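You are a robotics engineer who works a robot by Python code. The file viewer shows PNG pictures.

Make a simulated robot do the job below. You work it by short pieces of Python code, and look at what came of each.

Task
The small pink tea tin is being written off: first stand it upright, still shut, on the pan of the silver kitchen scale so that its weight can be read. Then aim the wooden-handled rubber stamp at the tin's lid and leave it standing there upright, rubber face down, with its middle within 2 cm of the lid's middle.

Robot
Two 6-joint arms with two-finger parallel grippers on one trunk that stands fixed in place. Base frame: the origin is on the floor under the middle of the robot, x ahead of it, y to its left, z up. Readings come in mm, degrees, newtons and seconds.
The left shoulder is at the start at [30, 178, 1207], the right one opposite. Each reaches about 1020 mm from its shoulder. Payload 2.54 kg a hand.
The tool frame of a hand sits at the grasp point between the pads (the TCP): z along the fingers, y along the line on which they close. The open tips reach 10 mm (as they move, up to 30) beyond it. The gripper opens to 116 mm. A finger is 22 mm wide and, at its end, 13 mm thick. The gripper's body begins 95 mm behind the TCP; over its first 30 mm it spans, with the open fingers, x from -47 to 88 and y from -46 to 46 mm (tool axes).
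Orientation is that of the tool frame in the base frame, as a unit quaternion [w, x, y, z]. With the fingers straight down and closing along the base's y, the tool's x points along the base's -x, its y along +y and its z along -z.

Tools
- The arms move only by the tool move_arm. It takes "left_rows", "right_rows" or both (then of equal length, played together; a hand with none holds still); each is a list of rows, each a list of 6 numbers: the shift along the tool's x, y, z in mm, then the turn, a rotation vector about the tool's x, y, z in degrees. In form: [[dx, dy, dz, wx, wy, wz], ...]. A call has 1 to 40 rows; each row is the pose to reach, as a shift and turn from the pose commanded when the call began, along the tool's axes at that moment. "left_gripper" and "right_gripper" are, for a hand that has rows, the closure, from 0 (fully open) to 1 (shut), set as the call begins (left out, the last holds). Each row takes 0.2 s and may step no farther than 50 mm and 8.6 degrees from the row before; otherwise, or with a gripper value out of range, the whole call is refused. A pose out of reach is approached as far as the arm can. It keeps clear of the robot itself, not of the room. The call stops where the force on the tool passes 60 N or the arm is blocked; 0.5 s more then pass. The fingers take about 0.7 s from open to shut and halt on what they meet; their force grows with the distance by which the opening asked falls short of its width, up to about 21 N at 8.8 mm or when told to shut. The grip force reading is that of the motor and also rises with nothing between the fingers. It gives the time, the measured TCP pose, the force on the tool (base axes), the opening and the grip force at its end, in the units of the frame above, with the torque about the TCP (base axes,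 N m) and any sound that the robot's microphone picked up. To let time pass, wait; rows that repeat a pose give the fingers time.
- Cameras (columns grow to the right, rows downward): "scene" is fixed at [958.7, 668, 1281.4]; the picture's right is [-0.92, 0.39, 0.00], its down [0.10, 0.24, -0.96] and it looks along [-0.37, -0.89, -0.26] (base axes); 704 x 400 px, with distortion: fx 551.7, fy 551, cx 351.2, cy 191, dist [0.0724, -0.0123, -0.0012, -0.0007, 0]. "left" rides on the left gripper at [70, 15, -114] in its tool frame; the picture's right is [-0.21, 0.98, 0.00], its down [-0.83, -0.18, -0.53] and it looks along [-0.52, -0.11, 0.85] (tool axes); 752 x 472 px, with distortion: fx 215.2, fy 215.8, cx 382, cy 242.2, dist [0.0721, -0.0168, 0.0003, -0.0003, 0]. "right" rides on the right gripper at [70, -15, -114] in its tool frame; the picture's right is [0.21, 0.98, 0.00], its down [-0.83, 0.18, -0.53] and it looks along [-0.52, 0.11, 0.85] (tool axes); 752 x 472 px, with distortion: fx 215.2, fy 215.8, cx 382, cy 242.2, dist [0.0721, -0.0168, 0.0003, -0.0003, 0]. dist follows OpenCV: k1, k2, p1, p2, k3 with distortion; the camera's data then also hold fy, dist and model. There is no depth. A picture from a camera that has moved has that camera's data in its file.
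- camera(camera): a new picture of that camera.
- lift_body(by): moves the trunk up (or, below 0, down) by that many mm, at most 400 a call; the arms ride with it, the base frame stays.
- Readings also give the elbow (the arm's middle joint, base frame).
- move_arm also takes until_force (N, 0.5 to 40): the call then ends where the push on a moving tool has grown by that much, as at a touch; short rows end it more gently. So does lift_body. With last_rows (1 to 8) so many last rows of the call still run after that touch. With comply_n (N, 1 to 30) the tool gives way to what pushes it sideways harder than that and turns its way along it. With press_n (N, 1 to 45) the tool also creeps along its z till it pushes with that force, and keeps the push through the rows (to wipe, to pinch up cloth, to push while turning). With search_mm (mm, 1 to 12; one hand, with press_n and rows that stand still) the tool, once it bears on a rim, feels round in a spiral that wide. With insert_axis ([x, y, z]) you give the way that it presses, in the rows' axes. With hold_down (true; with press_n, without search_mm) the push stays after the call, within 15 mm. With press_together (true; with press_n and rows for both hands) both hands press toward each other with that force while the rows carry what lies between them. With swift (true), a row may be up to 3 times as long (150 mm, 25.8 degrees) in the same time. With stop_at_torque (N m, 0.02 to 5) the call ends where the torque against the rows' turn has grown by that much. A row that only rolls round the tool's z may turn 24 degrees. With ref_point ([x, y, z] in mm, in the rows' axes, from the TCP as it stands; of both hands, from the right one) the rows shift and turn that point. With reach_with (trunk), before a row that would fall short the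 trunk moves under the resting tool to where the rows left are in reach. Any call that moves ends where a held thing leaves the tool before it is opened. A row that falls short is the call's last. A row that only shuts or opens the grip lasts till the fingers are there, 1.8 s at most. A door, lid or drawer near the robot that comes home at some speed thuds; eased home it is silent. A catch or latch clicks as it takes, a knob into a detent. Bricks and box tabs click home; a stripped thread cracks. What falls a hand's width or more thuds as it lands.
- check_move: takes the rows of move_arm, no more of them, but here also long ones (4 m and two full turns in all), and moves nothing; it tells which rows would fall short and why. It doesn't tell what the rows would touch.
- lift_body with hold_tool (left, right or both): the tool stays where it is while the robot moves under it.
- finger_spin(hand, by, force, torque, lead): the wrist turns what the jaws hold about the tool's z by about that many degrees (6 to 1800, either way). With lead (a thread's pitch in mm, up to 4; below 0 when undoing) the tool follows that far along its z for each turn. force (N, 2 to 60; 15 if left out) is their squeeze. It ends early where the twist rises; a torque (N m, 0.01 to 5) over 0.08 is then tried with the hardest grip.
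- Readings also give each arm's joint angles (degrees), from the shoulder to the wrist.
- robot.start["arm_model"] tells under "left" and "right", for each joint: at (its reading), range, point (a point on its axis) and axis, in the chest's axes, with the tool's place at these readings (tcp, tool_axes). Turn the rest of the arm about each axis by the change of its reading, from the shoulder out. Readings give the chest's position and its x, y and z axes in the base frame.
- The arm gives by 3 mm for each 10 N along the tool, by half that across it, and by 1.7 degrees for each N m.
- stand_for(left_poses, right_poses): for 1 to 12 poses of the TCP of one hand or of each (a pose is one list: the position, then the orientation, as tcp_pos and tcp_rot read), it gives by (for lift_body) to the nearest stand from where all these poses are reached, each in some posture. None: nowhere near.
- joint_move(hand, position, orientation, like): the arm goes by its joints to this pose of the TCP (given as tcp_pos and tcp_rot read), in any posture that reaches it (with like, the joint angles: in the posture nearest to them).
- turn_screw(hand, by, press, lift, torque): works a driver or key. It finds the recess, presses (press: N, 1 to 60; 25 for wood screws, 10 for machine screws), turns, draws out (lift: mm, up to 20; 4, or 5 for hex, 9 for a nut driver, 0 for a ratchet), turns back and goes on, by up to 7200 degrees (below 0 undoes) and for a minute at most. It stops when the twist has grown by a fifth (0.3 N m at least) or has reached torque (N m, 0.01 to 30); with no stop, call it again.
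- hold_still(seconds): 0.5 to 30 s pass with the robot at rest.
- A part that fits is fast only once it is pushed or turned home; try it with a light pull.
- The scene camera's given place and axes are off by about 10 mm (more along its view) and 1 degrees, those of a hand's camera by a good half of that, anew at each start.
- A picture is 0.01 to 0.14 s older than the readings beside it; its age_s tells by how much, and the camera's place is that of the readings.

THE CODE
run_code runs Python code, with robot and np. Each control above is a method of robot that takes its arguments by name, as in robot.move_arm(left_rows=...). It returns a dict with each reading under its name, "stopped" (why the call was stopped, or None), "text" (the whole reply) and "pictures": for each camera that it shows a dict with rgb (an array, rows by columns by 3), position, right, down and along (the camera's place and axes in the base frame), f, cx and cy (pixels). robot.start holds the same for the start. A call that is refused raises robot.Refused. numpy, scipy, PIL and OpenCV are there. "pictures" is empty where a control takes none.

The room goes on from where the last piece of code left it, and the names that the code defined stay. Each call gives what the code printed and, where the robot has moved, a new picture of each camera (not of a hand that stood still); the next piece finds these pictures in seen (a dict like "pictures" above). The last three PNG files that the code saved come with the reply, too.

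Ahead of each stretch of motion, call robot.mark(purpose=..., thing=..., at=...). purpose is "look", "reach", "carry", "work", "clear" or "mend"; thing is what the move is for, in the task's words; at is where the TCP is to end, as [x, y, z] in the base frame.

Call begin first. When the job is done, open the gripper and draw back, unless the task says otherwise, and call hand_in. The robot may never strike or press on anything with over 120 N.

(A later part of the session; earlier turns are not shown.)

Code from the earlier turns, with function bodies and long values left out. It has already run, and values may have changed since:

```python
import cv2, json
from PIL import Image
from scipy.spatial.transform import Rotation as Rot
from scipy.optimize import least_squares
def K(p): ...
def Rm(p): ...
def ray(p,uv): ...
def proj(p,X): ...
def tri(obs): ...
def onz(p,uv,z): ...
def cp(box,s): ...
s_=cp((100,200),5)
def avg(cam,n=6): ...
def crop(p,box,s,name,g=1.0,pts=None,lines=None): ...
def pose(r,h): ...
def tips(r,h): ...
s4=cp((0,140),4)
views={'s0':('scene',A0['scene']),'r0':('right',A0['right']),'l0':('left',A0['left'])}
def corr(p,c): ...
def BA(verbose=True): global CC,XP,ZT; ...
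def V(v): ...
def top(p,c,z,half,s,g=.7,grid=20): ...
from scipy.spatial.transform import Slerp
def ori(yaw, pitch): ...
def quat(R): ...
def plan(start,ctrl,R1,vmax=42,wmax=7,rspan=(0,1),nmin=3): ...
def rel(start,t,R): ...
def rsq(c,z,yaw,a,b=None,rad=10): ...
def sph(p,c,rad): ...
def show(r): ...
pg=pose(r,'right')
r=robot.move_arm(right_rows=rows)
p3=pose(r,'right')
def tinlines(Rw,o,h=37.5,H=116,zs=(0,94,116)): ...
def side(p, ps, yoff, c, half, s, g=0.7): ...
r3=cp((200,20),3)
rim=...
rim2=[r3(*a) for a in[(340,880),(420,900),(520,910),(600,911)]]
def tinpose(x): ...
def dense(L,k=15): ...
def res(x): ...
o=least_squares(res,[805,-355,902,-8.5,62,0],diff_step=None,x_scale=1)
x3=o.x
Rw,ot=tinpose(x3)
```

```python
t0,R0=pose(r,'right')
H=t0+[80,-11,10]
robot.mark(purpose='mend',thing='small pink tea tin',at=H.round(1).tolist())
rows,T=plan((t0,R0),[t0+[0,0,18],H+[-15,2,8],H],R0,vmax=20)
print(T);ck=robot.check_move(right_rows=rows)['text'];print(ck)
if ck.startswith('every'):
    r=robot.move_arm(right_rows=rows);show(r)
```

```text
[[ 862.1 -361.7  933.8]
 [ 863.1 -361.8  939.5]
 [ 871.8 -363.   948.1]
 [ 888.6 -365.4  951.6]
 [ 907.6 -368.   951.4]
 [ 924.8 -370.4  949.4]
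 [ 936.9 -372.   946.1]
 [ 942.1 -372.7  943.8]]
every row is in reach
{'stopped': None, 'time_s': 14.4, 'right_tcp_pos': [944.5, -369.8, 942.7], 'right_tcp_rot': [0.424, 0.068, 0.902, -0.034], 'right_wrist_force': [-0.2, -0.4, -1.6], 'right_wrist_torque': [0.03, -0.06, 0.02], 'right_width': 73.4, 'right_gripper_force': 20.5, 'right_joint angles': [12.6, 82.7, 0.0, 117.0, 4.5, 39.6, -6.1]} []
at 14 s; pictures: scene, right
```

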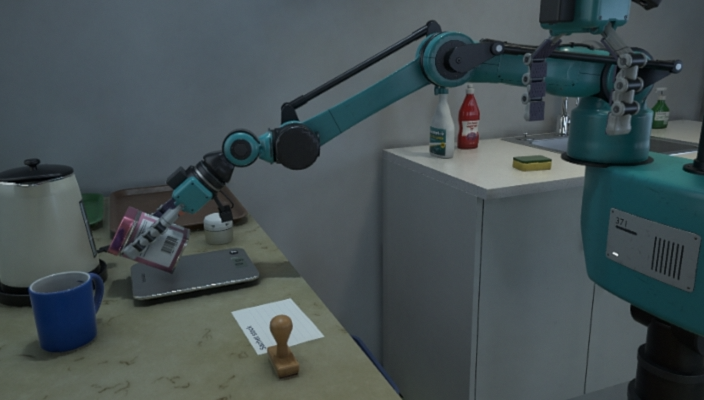

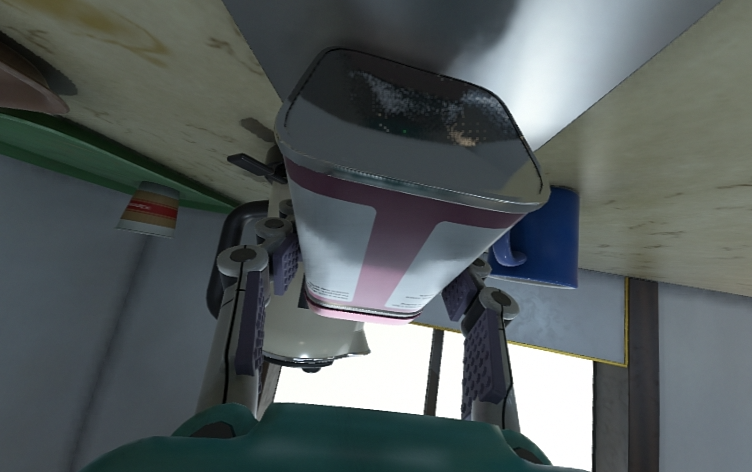

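```python
t0,R0=pose(r,'right')
fw=np.cross(R0[:,1],[0,0,1]);fw/=np.linalg.norm(fw);UP=np.array([0,0,1.])
RAD=84.5
def arc(a): a=np.radians(a);return RAD*(np.sin(a)*fw+np.cos(a)*UP)
robot.mark(purpose='mend',thing='small pink tea tin',at=(t0+[0,0,-9]+arc(-41)-arc(20)).round(1).tolist())
r=robot.move_arm(right_rows=[np.r_[R0.T@[0,0,-d],0,0,0].tolist() for d in(3,6,8,9,10)],until_force=3);show(r)
t0,R0=pose(r,'right')
angs=np.linspace(20,-12,13)[1:]
rows=[np.r_[R0.T@(arc(a)-arc(20)),0,0,0].tolist() for a in angs]
r=robot.move_arm(right_rows=rows,press_n=4,insert_axis=(R0.T@-UP).tolist());print(r['text'])
```

```text
{'stopped': None, 'time_s': 15.2, 'right_tcp_pos': [941.4, -369.0, 938.7], 'right_tcp_rot': [0.424, 0.068, 0.902, -0.034], 'right_wrist_force': [-0.3, 0.1, -0.9], 'right_wrist_torque': [-0.01, -0.07, 0.0], 'right_width': 73.4, 'right_gripper_force': 20.5, 'right_joint angles': [12.6, 82.7, 0.0, 118.1, 4.6, 39.6, -6.1]} []
time_s: 18.0
left_tcp_pos: [467.9, 168.3, 1192.4]
left_tcp_rot: [-0.001, 0.0, 1.0, 0.001]
left_wrist_force: [0.1, -0.4, -0.1]
left_wrist_torque: [0.01, 0.01, 0.0]
left_width: 115.9
left_gripper_force: 0.1
left_joint angles: [-1.4, 4.9, 0.0, 111.3, 0.0, 89.9, 1.4]
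left_elbow: [59.0, 178.2, 1560.9]
right_tcp_pos: [895.5, -361.9, 931.4]
right_tcp_rot: [0.424, 0.069, 0.903, -0.034]
right_wrist_force: [0.6, -0.1, 2.7]
right_wrist_torque: [0.1, 0.1, -0.04]
right_width: 73.4
right_gripper_force: 20.5
right_joint angles: [12.9, 74.9, 0.0, 129.5, 4.9, 39.8, -6.4]
right_elbow: [361.9, -253.5, 1299.5]
right joints allow a turn about the tool's z of: [180.0, -160.0]
trunk travel left (down, up): [-255.0, 285.0]
chest position: [3.7, -0.7, 1206.9]
chest axes: [[1.0, 0.0, -0.0032], [0.0, 1.0, 0.0004], [0.0032, -0.0004, 1.0]]
at 18 s; pictures: scene, right
```

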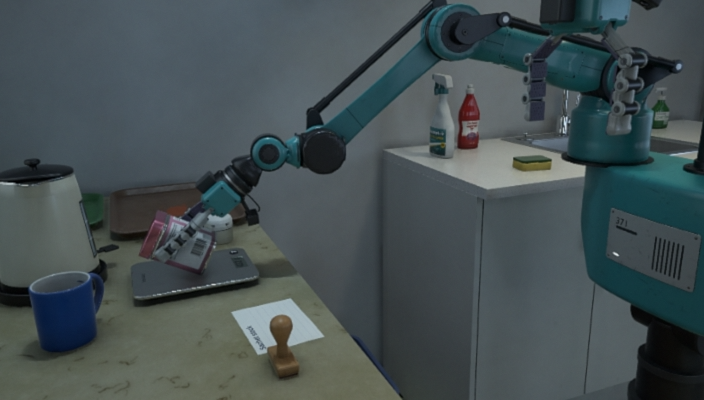

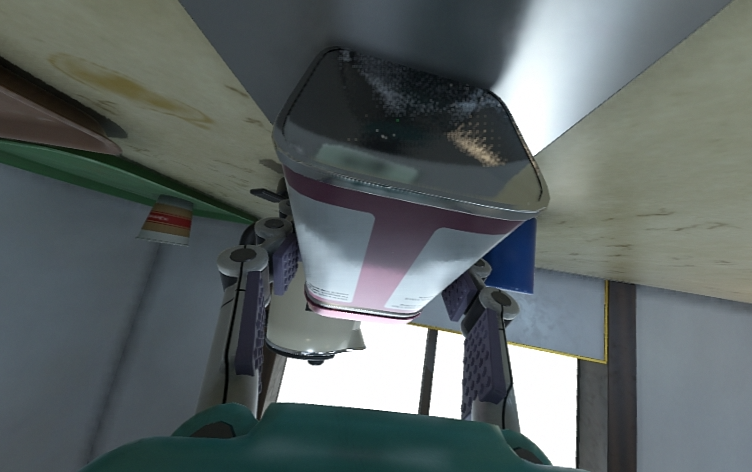

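```python
t0,R0=pose(r,'right')
pv=np.array([1.7,0,-20]);P=t0+R0@pv;print(P)
R1=ori(-8.7,15)
P1=P+16*fw;P1[2]=950
T1=P1-R1@pv
rows,T=plan((t0,R0),[t0+[0,0,26],T1+[0,0,12],T1],R1,vmax=20,wmax=7,rspan=(.1,.9))
print(T);ck=robot.check_move(right_rows=rows)['text'];print(ck)
if ck.startswith('every'):
    robot.mark(purpose='mend',thing='small pink tea tin',at=(T1+arc(-25)-arc(-4)).round(1).tolist())
    r=robot.move_arm(right_rows=rows);show(r)
    pa=robot.camera(camera='right')['pictures']['right']
    t0,R0=pose(r,'right')
    angs=np.r_[-4,-4.5,np.linspace(-6,-25,9)]
    rows=[np.r_[R0.T@(arc(a)-arc(-4)),0,0,0].tolist() for a in angs]
    r=robot.move_arm(right_rows=rows,press_n=5,insert_axis=(R0.T@-UP).tolist());show(r)
    Image.fromarray(pa['rgb']).save('a.png')
```

```text
[ 879.2 -359.3  942.9]
[[ 895.5 -361.9  931.4]
 [ 895.5 -361.9  934.4]
 [ 895.9 -362.   941.1]
 [ 897.6 -362.2  950.1]
 [ 903.5 -363.1  957.7]
 [ 912.  -364.4  955.6]
 [ 914.4 -364.7  949.5]
 [ 914.6 -364.8  946.5]]
every row is in reach
{'stopped': None, 'time_s': 19.9, 'right_tcp_pos': [913.7, -364.9, 947.3], 'right_tcp_rot': [0.609, 0.06, 0.79, -0.044], 'right_wrist_force': [0.9, -1.0, 3.7], 'right_wrist_torque': [0.03, -0.09, 0.0], 'right_width': 73.4, 'right_gripper_force': 19.9, 'right_joint angles': [13.2, 81.7, 0.0, 139.0, 18.0, 15.2, -18.4]} []
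{'stopped': None, 'time_s': 22.7, 'right_tcp_pos': [885.6, -358.9, 945.9], 'right_tcp_rot': [0.611, 0.06, 0.788, -0.043], 'right_wrist_force': [2.9, -0.9, 8.8], 'right_wrist_torque': [0.01, -0.02, 0.02], 'right_width': 73.4, 'right_gripper_force': 20.7, 'right_joint angles': [13.4, 78.6, 0.0, 144.7, 18.9, 15.2, -19.2]} []
at 23 s; pictures: scene, right, a.png
```

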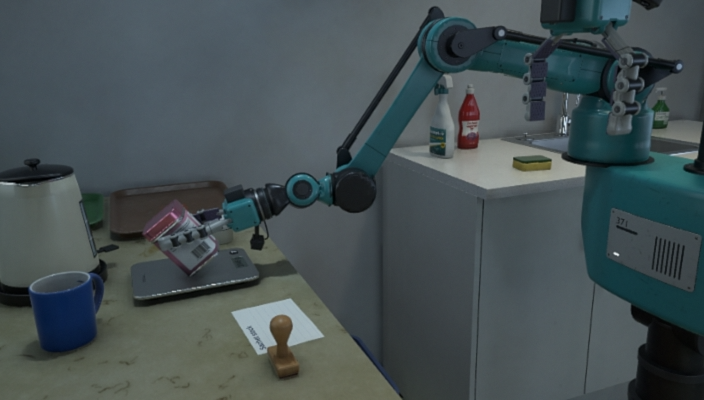

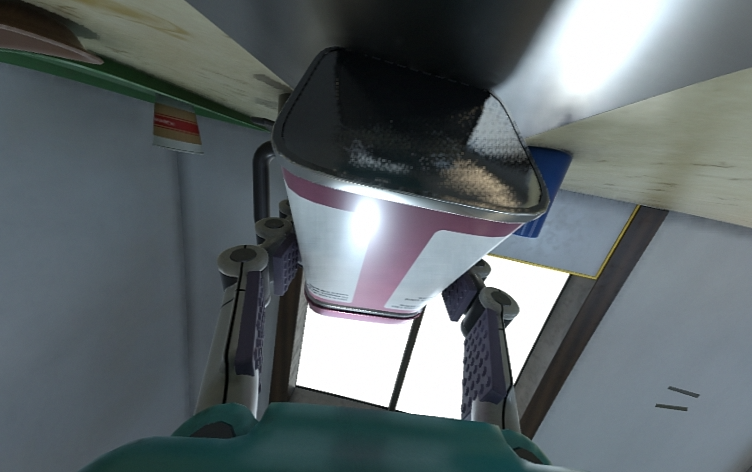

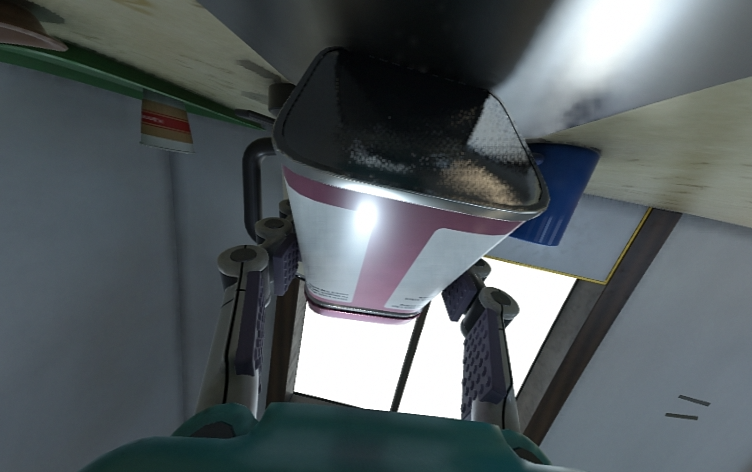

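```python
robot.mark(purpose='mend',thing='small pink tea tin',at=r['right_tcp_pos'])
r=robot.move_arm(right_rows=[[0]*6],right_gripper=0.47);show(r)
if r['right_gripper_force']>18.5:
    r=robot.move_arm(right_rows=[[0]*6],right_gripper=0.415);show(r)
```

```text
{'stopped': None, 'time_s': 23.9, 'right_tcp_pos': [885.6, -359.0, 945.9], 'right_tcp_rot': [0.611, 0.06, 0.788, -0.043], 'right_wrist_force': [0.2, -0.8, -0.4], 'right_wrist_torque': [0.01, 0.04, 0.0], 'right_width': 73.4, 'right_gripper_force': 20.2, 'right_joint angles': [13.4, 78.4, 0.0, 144.8, 18.8, 15.2, -19.1]} []
{'stopped': None, 'time_s': 24.5, 'right_tcp_pos': [885.7, -359.0, 945.9], 'right_tcp_rot': [0.61, 0.06, 0.789, -0.043], 'right_wrist_force': [0.6, 0.0, 0.1], 'right_wrist_torque': [-0.01, 0.02, 0.0], 'right_width': 73.4, 'right_gripper_force': 10.4, 'right_joint angles': [13.4, 78.4, 0.0, 144.7, 18.7, 15.3, -19.0]} []
at 25 s; pictures: scene
```

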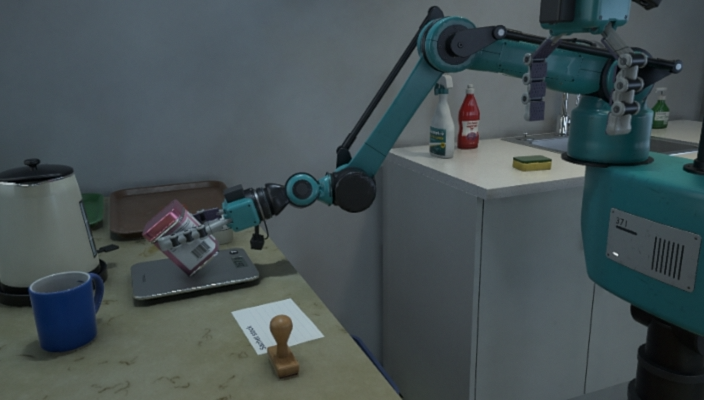

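```python
t0,R0=pose(r,'right')
path=[(-1,-2),(-3,-4),(-7,-6),(-11,-7.5),(-15,-9),(-19,-10),(-22,-11)]
robot.mark(purpose='mend',thing='small pink tea tin',at=(t0-22*fw-11*UP).round(1).tolist())
rows=[np.r_[R0.T@(a*fw+b*UP),0,0,0].tolist() for a,b in path]
r=robot.move_arm(right_rows=rows,until_force=22);show(r)
views['s4']=('scene',avg('scene',2))
Image.fromarray(side(V('s4'),pose(r,'right'),37,(0,0),140,3)).save('a.png')
```

```text
{'stopped': None, 'time_s': 26.4, 'right_tcp_pos': [862.8, -356.2, 933.0], 'right_tcp_rot': [0.607, 0.059, 0.791, -0.044], 'right_wrist_force': [0.5, 0.3, 1.7], 'right_wrist_torque': [0.01, 0.04, -0.03], 'right_width': 73.4, 'right_gripper_force': 11.2, 'right_joint angles': [13.5, 78.1, 0.0, 149.3, 18.3, 15.7, -18.8]} []
at 27 s; pictures: scene, right, a.png
```

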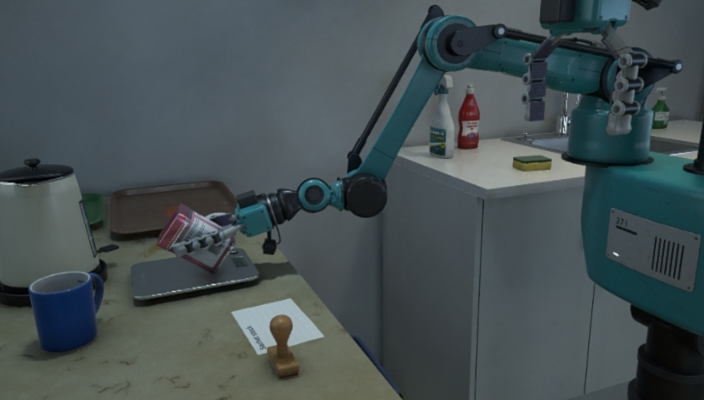

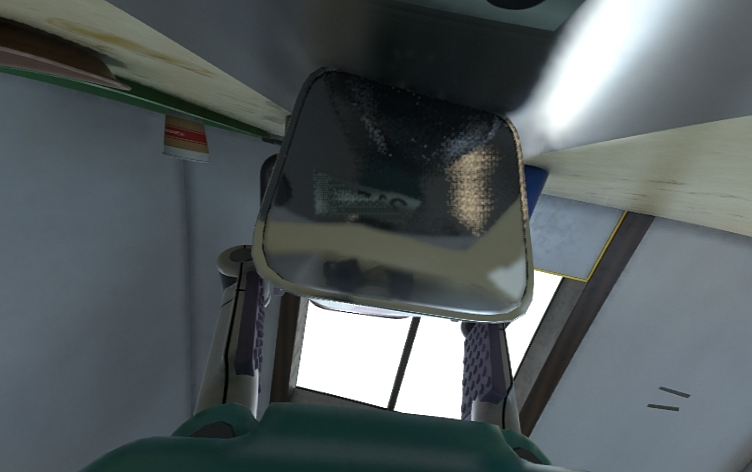

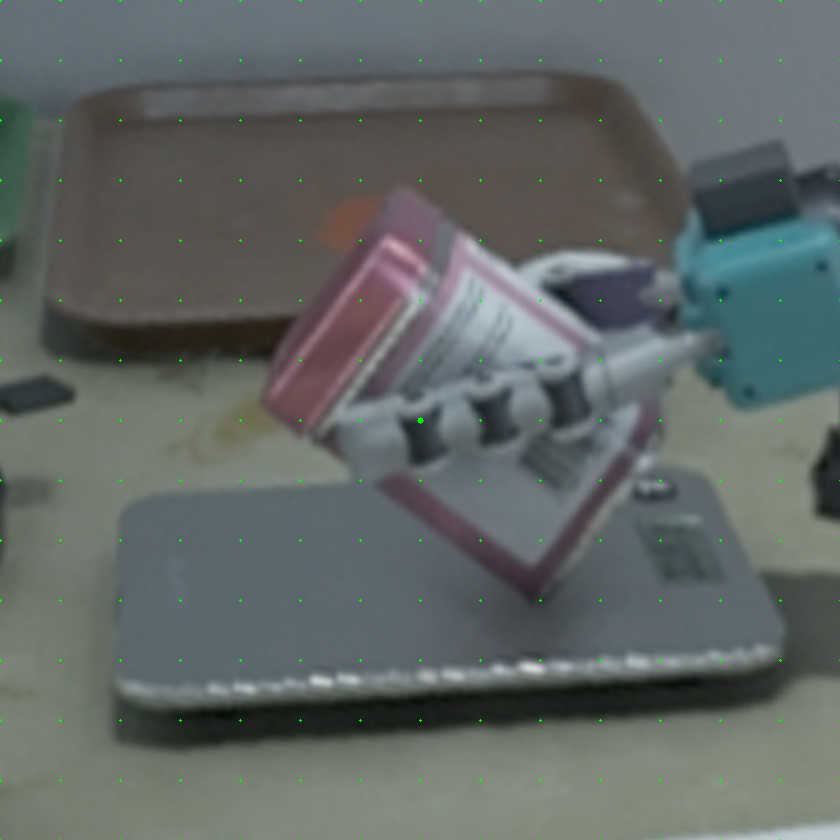

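```python
views['r4']=('right',avg('right',3));p4=pose(r,'right')
rim=[(326,67),(310,75),(296,100),(275,165),(257,225),(252,250),(260,275),(285,290),(400,310),(500,322),(525,314),(533,295),(529,200),(524,150),(515,122),(500,113),(420,90)]
def res(x):
    Rw,o=tinpose(x);q=proj(V('r4'),dense(tinlines(Rw,o,h=37)[0]))
    return np.r_[[np.linalg.norm(q-u,axis=1).min() for u in rim],(x[3]+8.7)/.5,x[5]/.5]
o=least_squares(res,[800,-347,896,-8.7,51,0]);print(o.x,o.fun);x4=o.x
Rw,ot=tinpose(x4)
crop(V('r4'),(200,20,580,400),3,'b.png',.6,lines=tinlines(Rw,ot,h=37))
t0,R0=p4
fing=[[t0+R0@[a,37,b] for a,b in[(-11,-45),(-11,24),(11,24),(11,-45)]]]
crop(V('s4'),(120,180,300,310),7,'c.png',.7,lines=tinlines(Rw,ot,h=37)+fing+[rsq((860,-360.5),867,0,110,83,18)])
print('edge',ot+Rw@[37,0,0],'tcp in tin',Rw.T@(t0-ot),'tip corners',[Rw.T@(a-ot) for a in fing[0][1:3]])
print('counter edge',[onz(V('s0'),u,850) for u in[s_(800,130),s_(1100,505),s_(1290,745)]])
for pos,yaw,p in[((750,-222,910),-3.5,95),((750,-222,910),-3.5,100),((795,-335,927),-11.6,80),((795,-335,927),-11.6,85),((845,-358,945),-12.4,10),((845,-358,945),-12.4,7)]:
    print(pos,p,robot.check_move(right_rows=[rel(p4,np.array(pos),ori(yaw,p))])['text'])
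```

```text
[ 802.4 -346.5  897.9   -8.6   53.7   -0.4] [ 0.9  0.6  3.3  2.9  0.3  1.7  1.1  0.6  2.3  1.7  1.   0.9  3.4  2.4
  0.7  2.3  1.6  0.2 -0.9]
edge [ 824.1 -349.8  868.1] tcp in tin [ 7.9 -1.1 70. ] tip corners [array([19.7, 35.7, 93.9]), array([33.4, 35.9, 76.7])]
counter edge [array([ 671.2, -615.6,  850. ]), array([ 673.7, -166.4,  850. ]), array([674.8,   3.1, 850. ])]
(750, -222, 910) 95 every row is in reach
(750, -222, 910) 100 every row is in reach
(795, -335, 927) 80 every row is in reach
(795, -335, 927) 85 every row is in reach
(845, -358, 945) 10 every row is in reach
(845, -358, 945) 7 every row is in reach
at 27 s; pictures: scene, b.png, c.png
```

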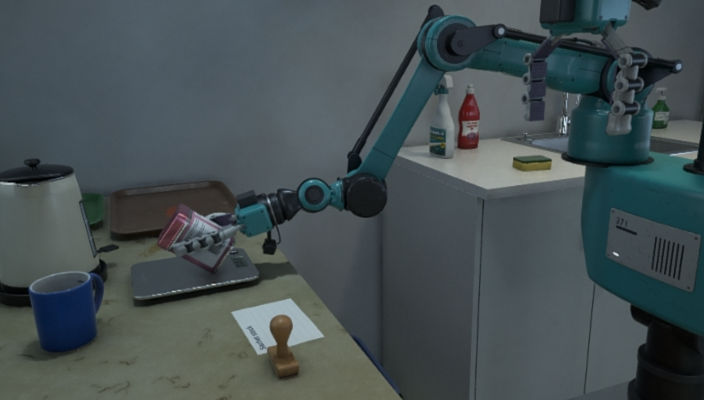

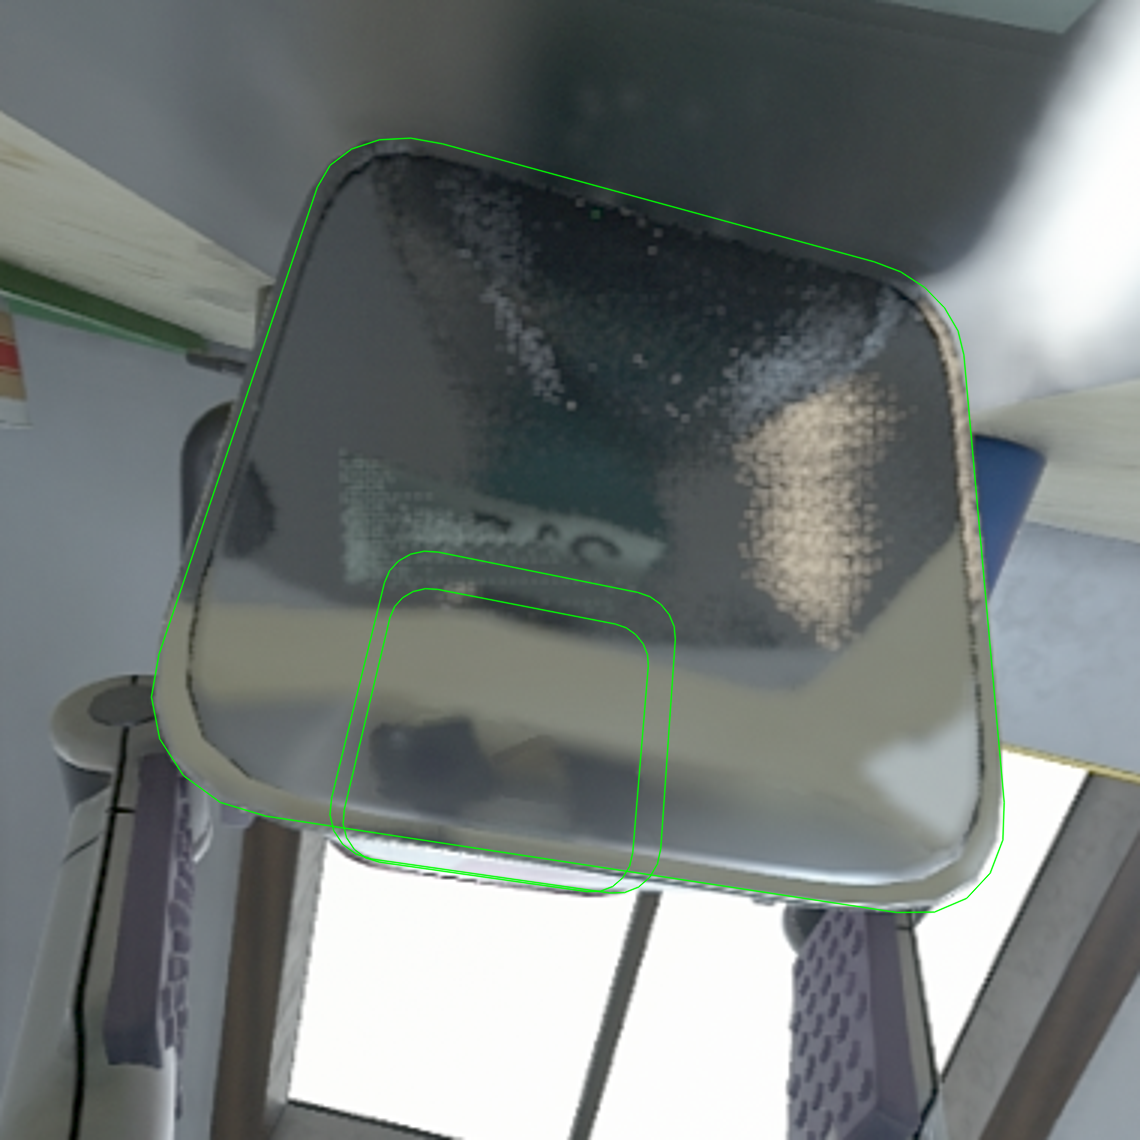

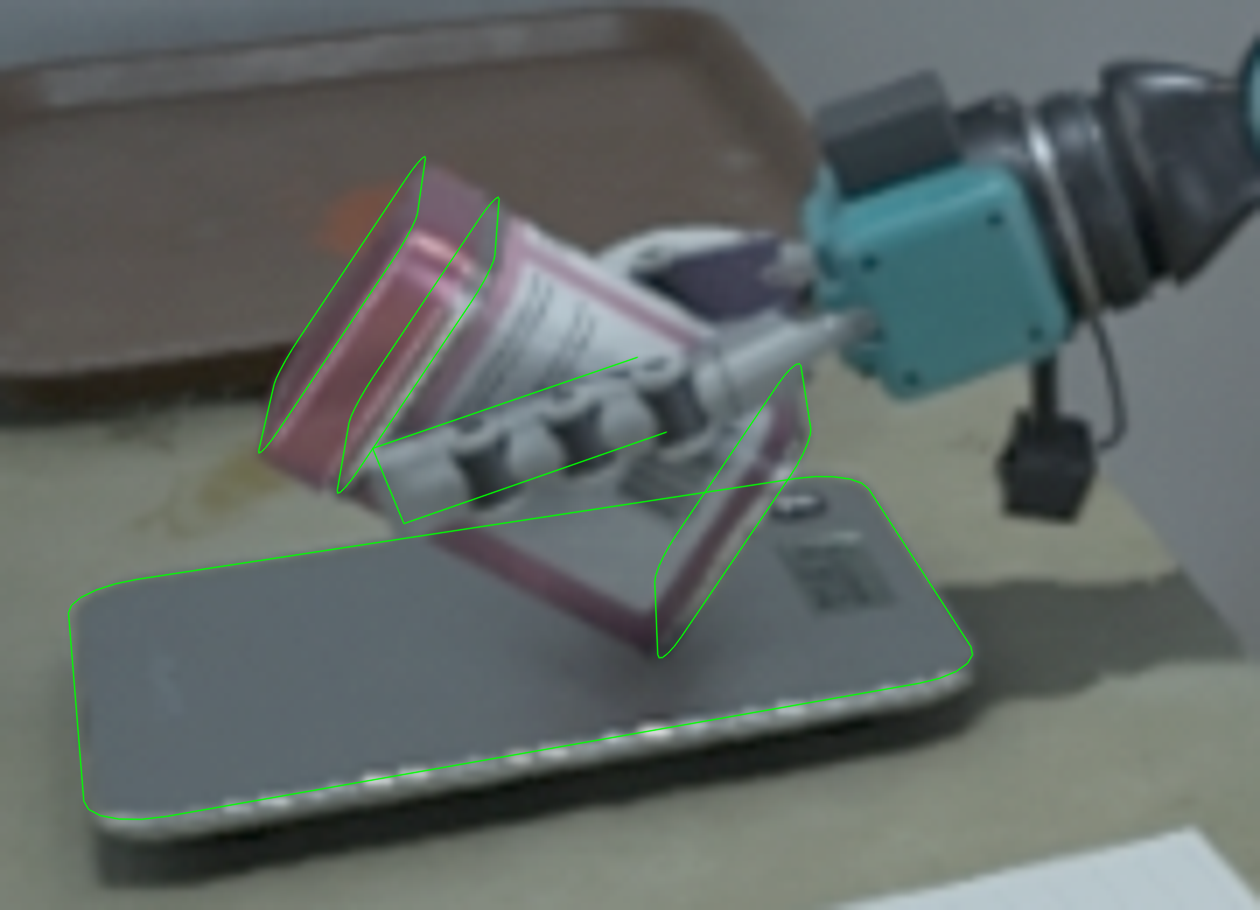

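```python
t0,R0=pose(r,'right')
Rl=ori(-4,52);LAY=np.array([750,-216,880.])
robot.mark(purpose='mend',thing='small pink tea tin',at=LAY.tolist())
rows,T=plan((t0,R0),[t0+[0,0,28],LAY+[0,0,65],LAY+[0,0,7]],Rl,vmax=28,wmax=6,rspan=(.05,.85))
print(T);ck=robot.check_move(right_rows=rows)['text'];print(ck)
if ck.startswith('every'):
    r=robot.move_arm(right_rows=[[0]*6]+rows,right_gripper=1.0);show(r)
    views['s5']=('scene',avg('scene',2))
    Image.fromarray(side(V('s5'),pose(r,'right'),37,(0,0),120,4)).save('a.png')
```

```text
[[ 862.8 -356.2  933. ]
 [ 862.1 -355.3  938.9]
 [ 856.8 -348.7  947.5]
 [ 846.1 -335.4  952.8]
 [ 832.  -318.   954.7]
 [ 815.9 -297.9  954.1]
 [ 798.8 -276.6  951.6]
 [ 782.  -255.7  946. ]
 [ 767.2 -237.4  935.8]
 [ 756.7 -224.3  921. ]
 [ 751.6 -218.   905.1]
 [ 750.2 -216.2  893. ]
 [ 750.  -216.   887. ]]
every row is in reach
{'stopped': None, 'time_s': 29.8, 'right_tcp_pos': [751.2, -215.9, 885.6], 'right_tcp_rot': [0.326, 0.032, 0.945, -0.011], 'right_wrist_force': [-0.3, -0.8, -1.8], 'right_wrist_torque': [-0.01, -0.06, -0.01], 'right_width': 73.4, 'right_gripper_force': 20.2, 'right_joint angles': [2.7, 62.4, 0.0, 152.0, -1.1, 51.7, 1.7]} []
at 30 s; pictures: scene, right, a.png
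```

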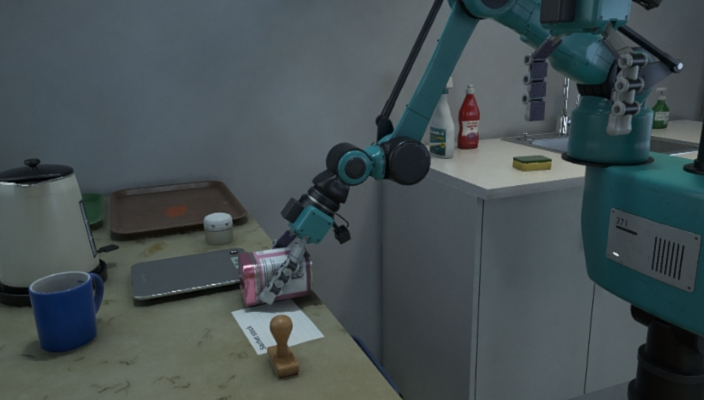

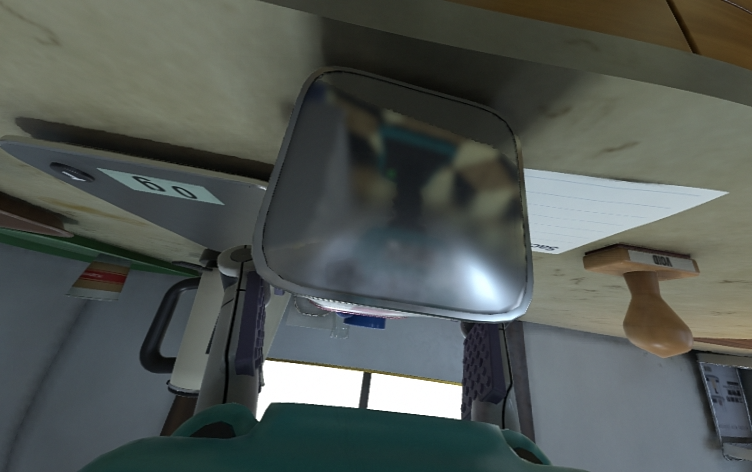

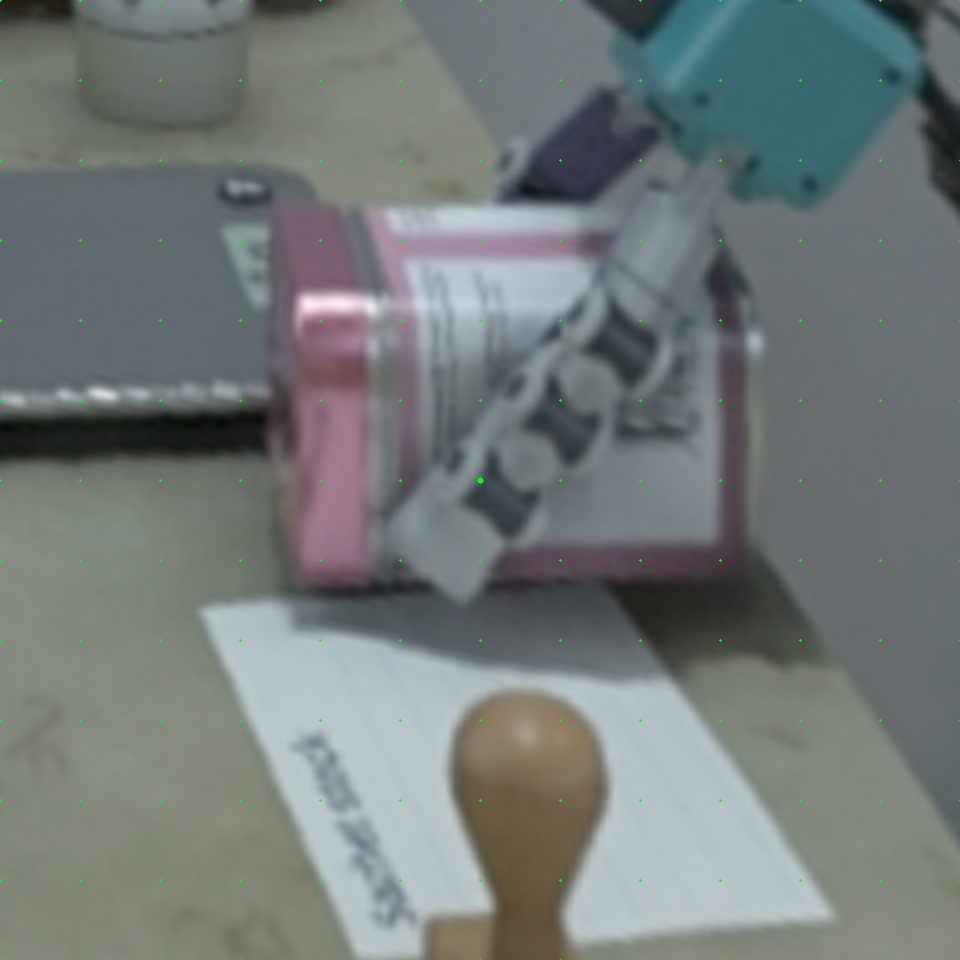

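```python
t0,R0=pose(r,'right')
def down(R0,n,step): return [np.r_[R0.T@[0,0,-step*(i+1)],0,0,0].tolist() for i in range(n)]
r=robot.move_arm(right_rows=down(R0,10,1.4),until_force=3);show(r)
t0,R0=pose(r,'right');play=(t0,R0)
if r['right_wrist_force'][2]>-0.3 or r['stopped']:
    f2=np.cross(R0[:,1],UP);f2/=np.linalg.norm(f2)
    Rg=ori(-4,94);G2=t0+8*f2;G2[2]=891
    robot.mark(purpose='mend',thing='small pink tea tin',at=G2.round(1).tolist())
    rows,T=plan((t0,R0),[G2],Rg,wmax=7.5)
    ck=robot.check_move(right_rows=rows)['text'];print(ck,G2)
    if ck.startswith('every'):
        r=robot.move_arm(right_rows=[[0]*6],right_gripper=0.2);show(r)
        r=robot.move_arm(right_rows=rows);show(r)
views['s6']=('scene',avg('scene',2))
Image.fromarray(side(V('s6'),pose(r,'right'),37,(0,0),120,4)).save('a.png')
```

```text
{'stopped': "stopped in row 4 (right hand): the force on the tool changed by as much as was asked; the commanded pose now lies on the row's line, as far along as the tool got", 'time_s': 31.6, 'right_tcp_pos': [750.6, -215.9, 884.8], 'right_tcp_rot': [0.326, 0.032, 0.945, -0.012], 'right_wrist_force': [0.9, -0.4, 0.3], 'right_wrist_torque': [0.02, -0.06, -0.05], 'right_width': 73.4, 'right_gripper_force': 20.1, 'right_joint angles': [2.7, 62.7, 0.0, 152.3, -1.1, 51.7, 1.8]} []
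every row is in reach [ 758.6 -216.4  891. ]
{'stopped': None, 'time_s': 32.4, 'right_tcp_pos': [750.3, -216.4, 885.1], 'right_tcp_rot': [0.326, 0.032, 0.945, -0.011], 'right_wrist_force': [0.9, -0.4, 1.4], 'right_wrist_torque': [0.03, 0.0, -0.02], 'right_width': 92.2, 'right_gripper_force': 0.1, 'right_joint angles': [2.7, 62.7, 0.0, 152.3, -1.1, 51.8, 1.7]} []
{'stopped': None, 'time_s': 35.1, 'right_tcp_pos': [758.9, -215.8, 891.8], 'right_tcp_rot': [-0.035, 0.035, 0.999, 0.001], 'right_wrist_force': [-0.3, -0.4, 0.2], 'right_wrist_torque': [0.04, 0.0, -0.03], 'right_width': 92.2, 'right_gripper_force': 0.0, 'right_joint angles': [3.1, 78.4, 0.0, 115.2, 0.2, 93.8, 0.9]} []
at 35 s; pictures: scene, right, a.png
```

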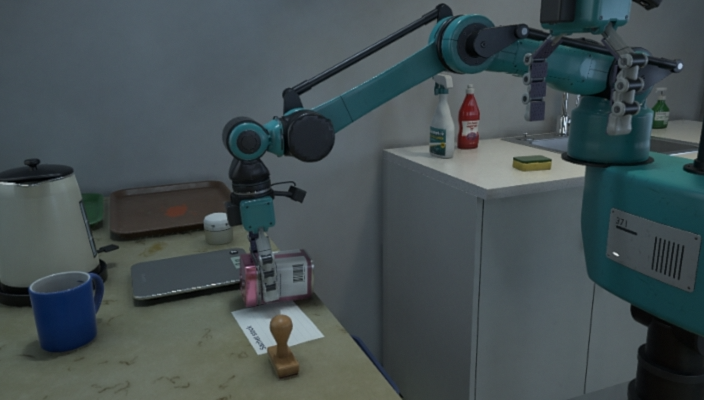

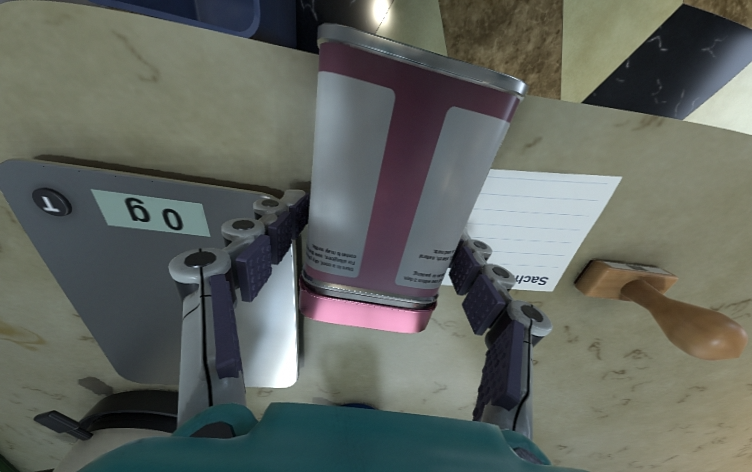

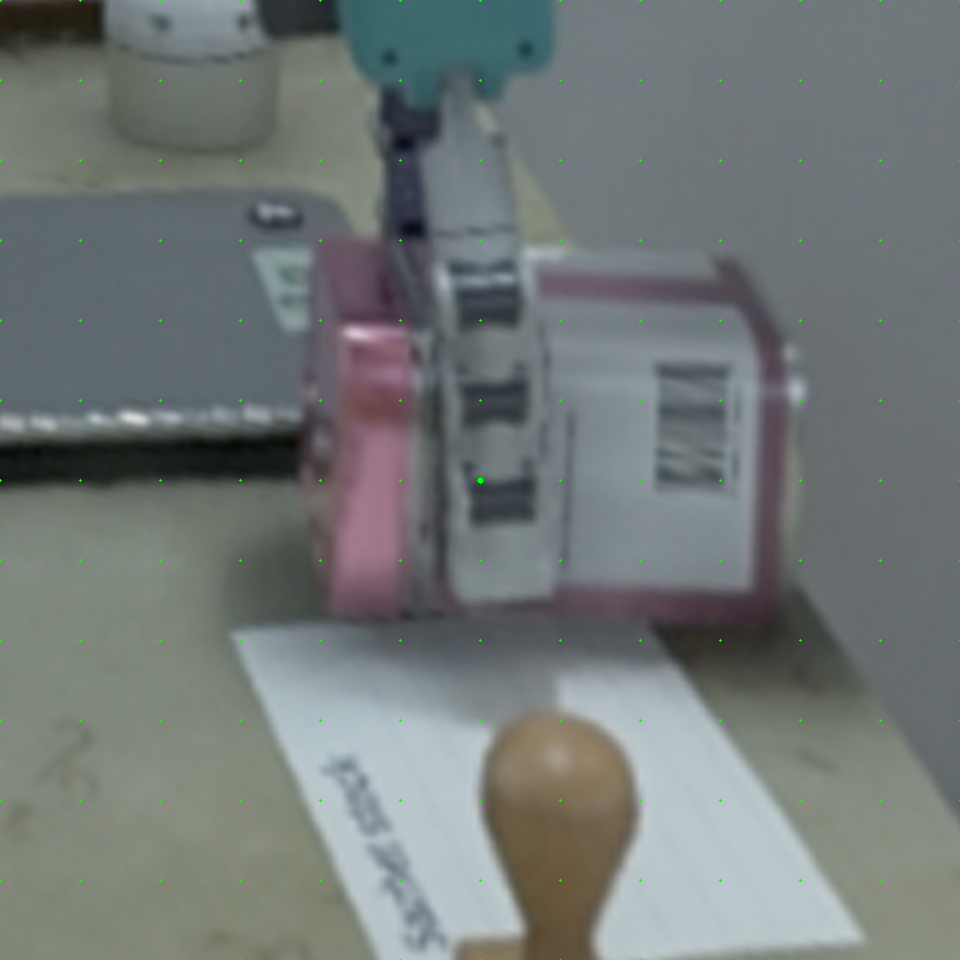

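```python
t0,R0=pose(r,'right')
PL=np.array([849,-359.5,945.5])
Re=ori(-12.5,4)
_,T=plan((t0,R0),[t0+[0,0,100],PL+[-10,15,62],PL+[0,0,26]],Re,vmax=24,wmax=6)
L=np.r_[0,np.cumsum(np.linalg.norm(np.diff(T,axis=0),axis=1))];s=L/L[-1]
u=np.clip((s-.06)/.9,0,1)
az=np.degrees(np.arctan2(T[:,1]+178.5,T[:,0]-30))
rows=[rel((t0,R0),T[i],ori(az[i]+(1-s[i])*(-4-az[0]),94-90*u[i])) for i in range(1,len(T))]
print(np.c_[T,az,94-90*u]);ck=robot.check_move(right_rows=rows)['text'];print(ck)
if ck.startswith('every'):
    r=robot.move_arm(right_rows=[[0]*6],right_gripper=1.0);show(r)
    views['r7']=('right',avg('right',1));p7=pose(r,'right')
    if 70<r['right_width']<78:
        robot.mark(purpose='carry',thing='small pink tea tin',at=PL.tolist())
        r=robot.move_arm(right_rows=rows);show(r)
    views['s8']=('scene',avg('scene',2))
    Image.fromarray(side(V('s8'),pose(r,'right'),37,(-40,0),140,3.5)).save('a.png')
    Image.fromarray(views['r7'][1]['rgb']).save('b.png')
```

```text
[[ 758.9 -215.8  891.8   -2.9   94. ]
 [ 758.9 -215.8  894.4   -2.9   94. ]
 [ 759.  -215.9  899.    -2.9   94. ]
 [ 759.1 -216.1  905.6   -3.    94. ]
 [ 759.4 -216.7  913.9   -3.    91.2]
 [ 760.1 -217.8  923.8   -3.1   87.2]
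 [ 761.3 -219.7  935.2   -3.2   82.6]
 [ 763.2 -222.8  947.6   -3.5   77.4]
 [ 766.2 -227.6  960.5   -3.8   71.8]
 [ 770.6 -234.6  973.    -4.3   65.9]
 [ 776.5 -244.1  983.9   -5.    59.6]
 [ 783.8 -255.8  992.2   -5.9   53.2]
 [ 791.9 -268.8  997.4   -6.8   46.8]
 [ 800.3 -282.3  999.9   -7.7   40.4]
 [ 808.6 -295.6 1000.9   -8.6   34.1]
 [ 816.5 -308.3 1000.9   -9.4   28.2]
 [ 824.  -320.2  999.6  -10.1   22.6]
 [ 830.7 -330.9  997.   -10.8   17.4]
 [ 836.5 -340.1  993.   -11.3   12.8]
 [ 841.2 -347.5  988.   -11.8    8.8]
 [ 844.6 -352.8  982.6  -12.1    5.5]
 [ 846.9 -356.4  977.7  -12.3    4. ]
 [ 848.3 -358.5  973.8  -12.4    4. ]
 [ 849.  -359.5  971.5  -12.5    4. ]]
every row is in reach
{'stopped': None, 'time_s': 36.3, 'right_tcp_pos': [759.0, -216.0, 892.0], 'right_tcp_rot': [-0.036, 0.035, 0.999, 0.001], 'right_wrist_force': [-1.2, -0.9, 0.9], 'right_wrist_torque': [-0.02, -0.04, 0.02], 'right_width': 73.1, 'right_gripper_force': 20.9, 'right_joint angles': [3.1, 78.4, 0.0, 115.1, 0.2, 93.9, 0.9]} []
{'stopped': None, 'time_s': 41.4, 'right_tcp_pos': [848.2, -360.3, 969.9], 'right_tcp_rot': [0.677, 0.081, 0.728, -0.074], 'right_wrist_force': [0.6, -1.5, -2.0], 'right_wrist_torque': [-0.01, 0.03, 0.03], 'right_width': 73.1, 'right_gripper_force': 20.5, 'right_joint angles': [12.6, 77.6, 0.0, 153.7, 2.7, 3.9, -2.6]} []
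at 41 s; pictures: scene, right, a.png, b.png
```

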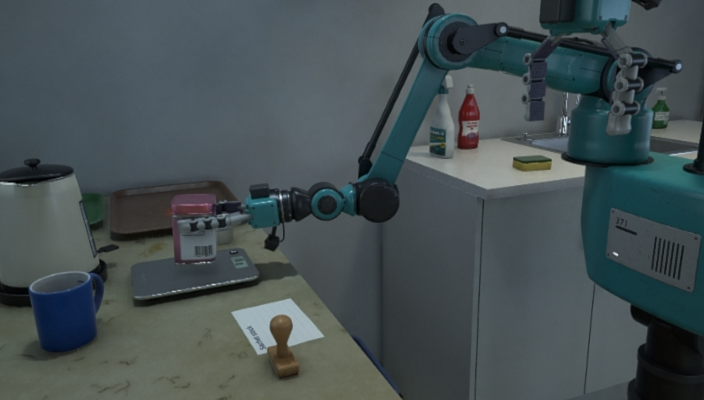

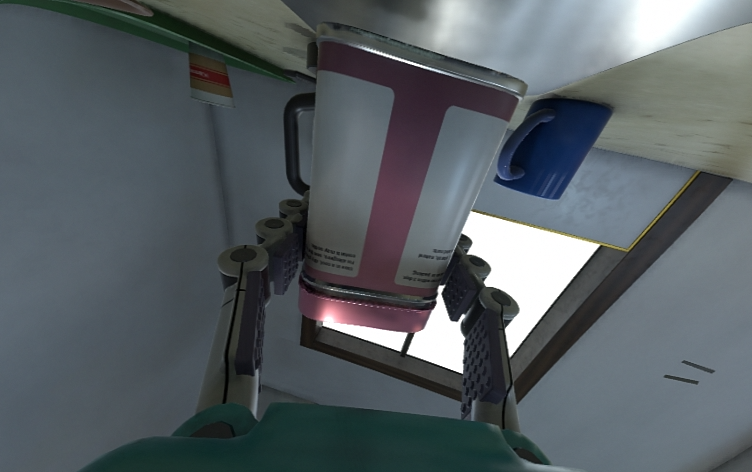

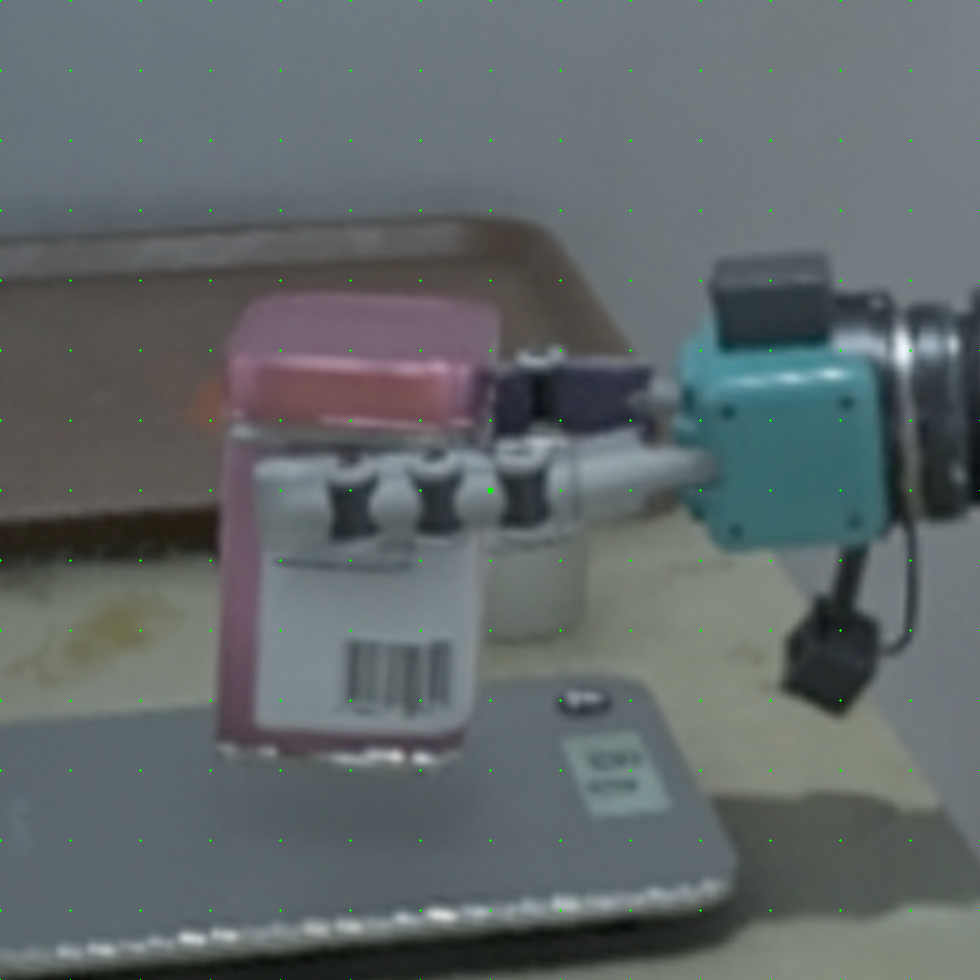

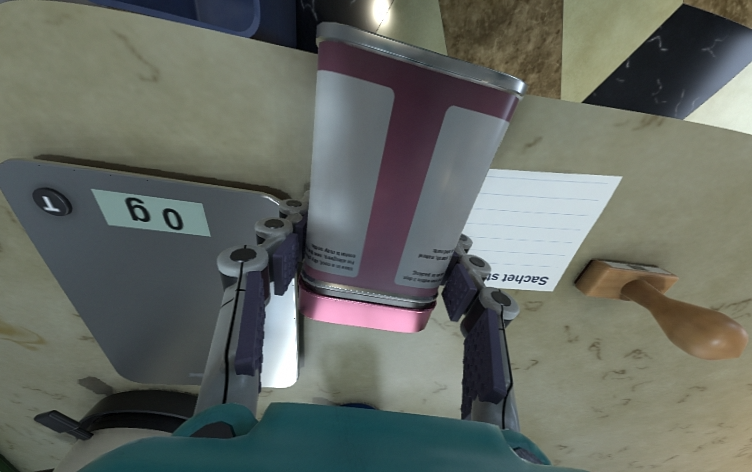

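```python
t0,R0=pose(r,'right')
Re=ori(-12.4,5.4);f2=np.cross(R0[:,1],UP)
PL=t0+7*f2;PL[2]=945.5
robot.mark(purpose='carry',thing='small pink tea tin',at=PL.round(1).tolist())
sl=Slerp([0,1],Rot.from_matrix([R0,Re]))
dz=[3,8,13,17,20,22,23.5,25,26.5,28,29.5,31]
rows=[rel((t0,R0),t0+7*f2*min(1,d/17)-UP*d,sl(min(1,d/17)).as_matrix()) for d in dz]
r=robot.move_arm(right_rows=rows,until_force=3);show(r)
views['s9']=('scene',avg('scene',2))
Image.fromarray(side(V('s9'),pose(r,'right'),37,(-40,0),140,3.5)).save('a.png')
```

```text
{'stopped': "stopped in row 9 (right hand): the force on the tool changed by as much as was asked; the commanded pose now lies on the row's line, as far along as the tool got", 'time_s': 43.8, 'right_tcp_pos': [856.3, -362.1, 947.8], 'right_tcp_rot': [0.669, 0.079, 0.735, -0.075], 'right_wrist_force': [0.3, -0.8, 0.1], 'right_wrist_torque': [-0.01, 0.09, 0.0], 'right_width': 73.1, 'right_gripper_force': 21.0, 'right_joint angles': [12.6, 80.8, 0.0, 152.8, 1.6, 5.1, -1.9]} []
at 44 s; pictures: scene, right, a.png
```

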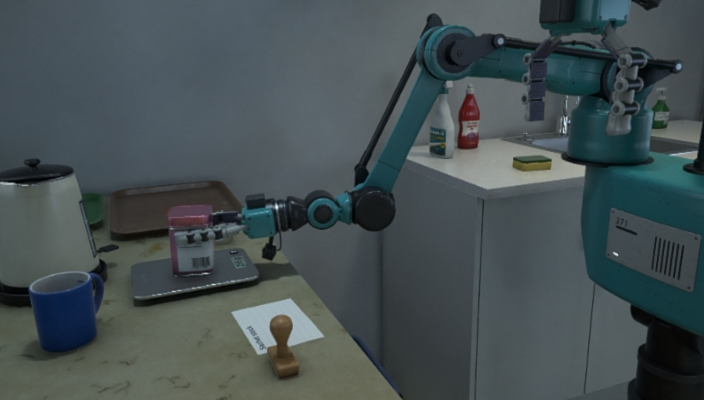

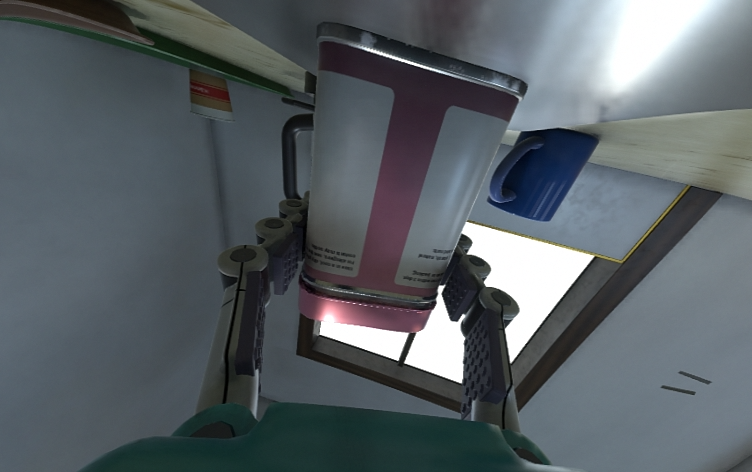

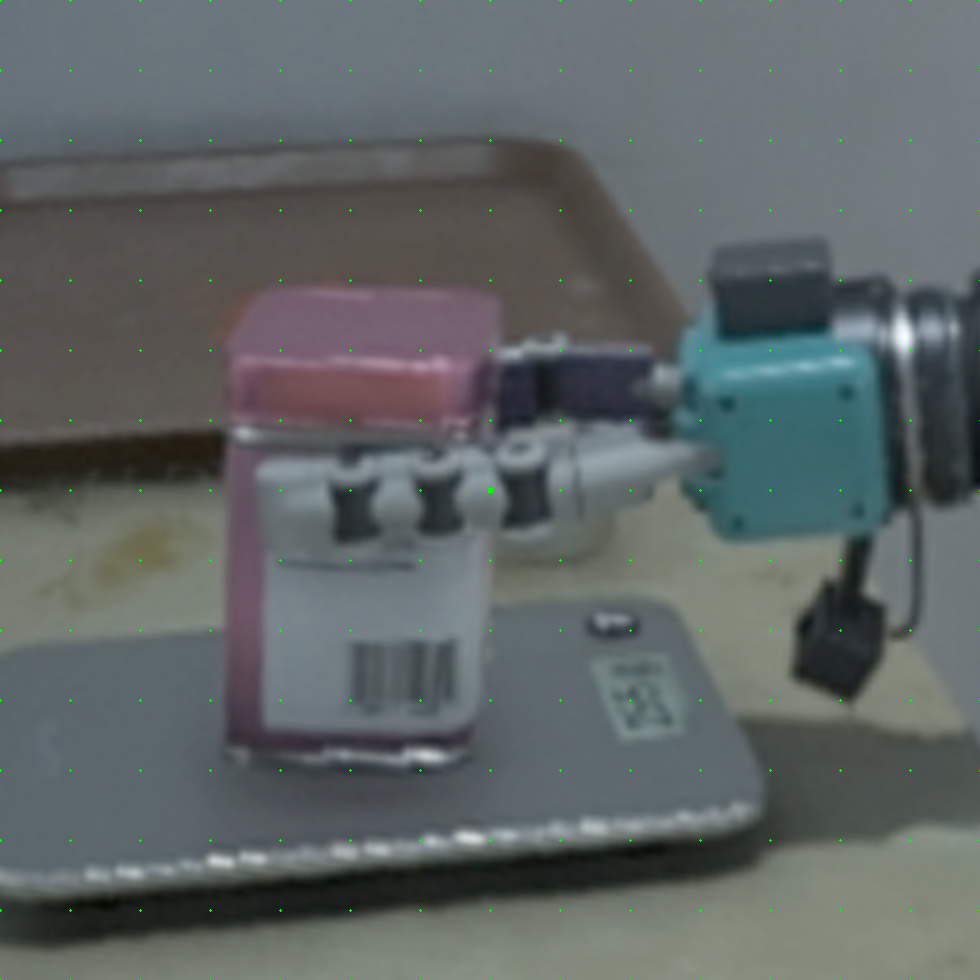

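```python
t0,R0=pose(r,'right');pput=(t0,R0)
C1=np.array([770,-335,1010.])
robot.mark(purpose='clear',thing='small pink tea tin',at=C1.tolist())
r=robot.move_arm(right_rows=[[0]*6],right_gripper=0.0)
rows,T=plan((t0,R0),[t0-45*f2+30*UP,C1],ori(-11,35),vmax=30,wmax=7.5,rspan=(.1,1))
r=robot.move_arm(right_rows=rows);show(r)
views['r10']=('right',avg('right',1));p10=pose(r,'right')
Rs0=ori(0,60);knob=np.array([786.5,-0.5,911.5])
GS=knob-18*Rs0[:,2];PS=GS-50*Rs0[:,2]
robot.mark(purpose='reach',thing='wooden-handled rubber stamp',at=GS.round(1).tolist())
rows,T=plan(p10,[PS-80*Rs0[:,2],PS],Rs0,rspan=(0,.9))
if r['stopped'] is None:
    r=robot.move_arm(right_rows=rows,right_gripper=0.42);show(r);print(PS)
crop(V('r10'),(200,0,580,300),3,'a.png',.7)
```

```text
{'stopped': None, 'time_s': 46.7, 'right_tcp_pos': [767.5, -336.1, 1010.6], 'right_tcp_rot': [0.459, 0.084, 0.883, -0.043], 'right_wrist_force': [-0.6, 0.3, 0.5], 'right_wrist_torque': [-0.01, 0.01, -0.05], 'right_width': 115.9, 'right_gripper_force': 0.1, 'right_joint angles': [12.6, 51.1, 0.0, 147.6, 2.6, 34.9, -3.0]} []
{'stopped': None, 'time_s': 49.8, 'right_tcp_pos': [753.7, 1.7, 971.4], 'right_tcp_rot': [0.262, -0.001, 0.965, -0.001], 'right_wrist_force': [-0.5, -0.2, -0.2], 'right_wrist_torque': [0.02, -0.01, 0.01], 'right_width': 66.8, 'right_gripper_force': 0.0, 'right_joint angles': [-16.7, 54.5, 0.0, 133.9, -9.7, 61.0, 19.2]} []
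[752.5  -0.5 970.4]
at 50 s; pictures: scene, right, a.png
```

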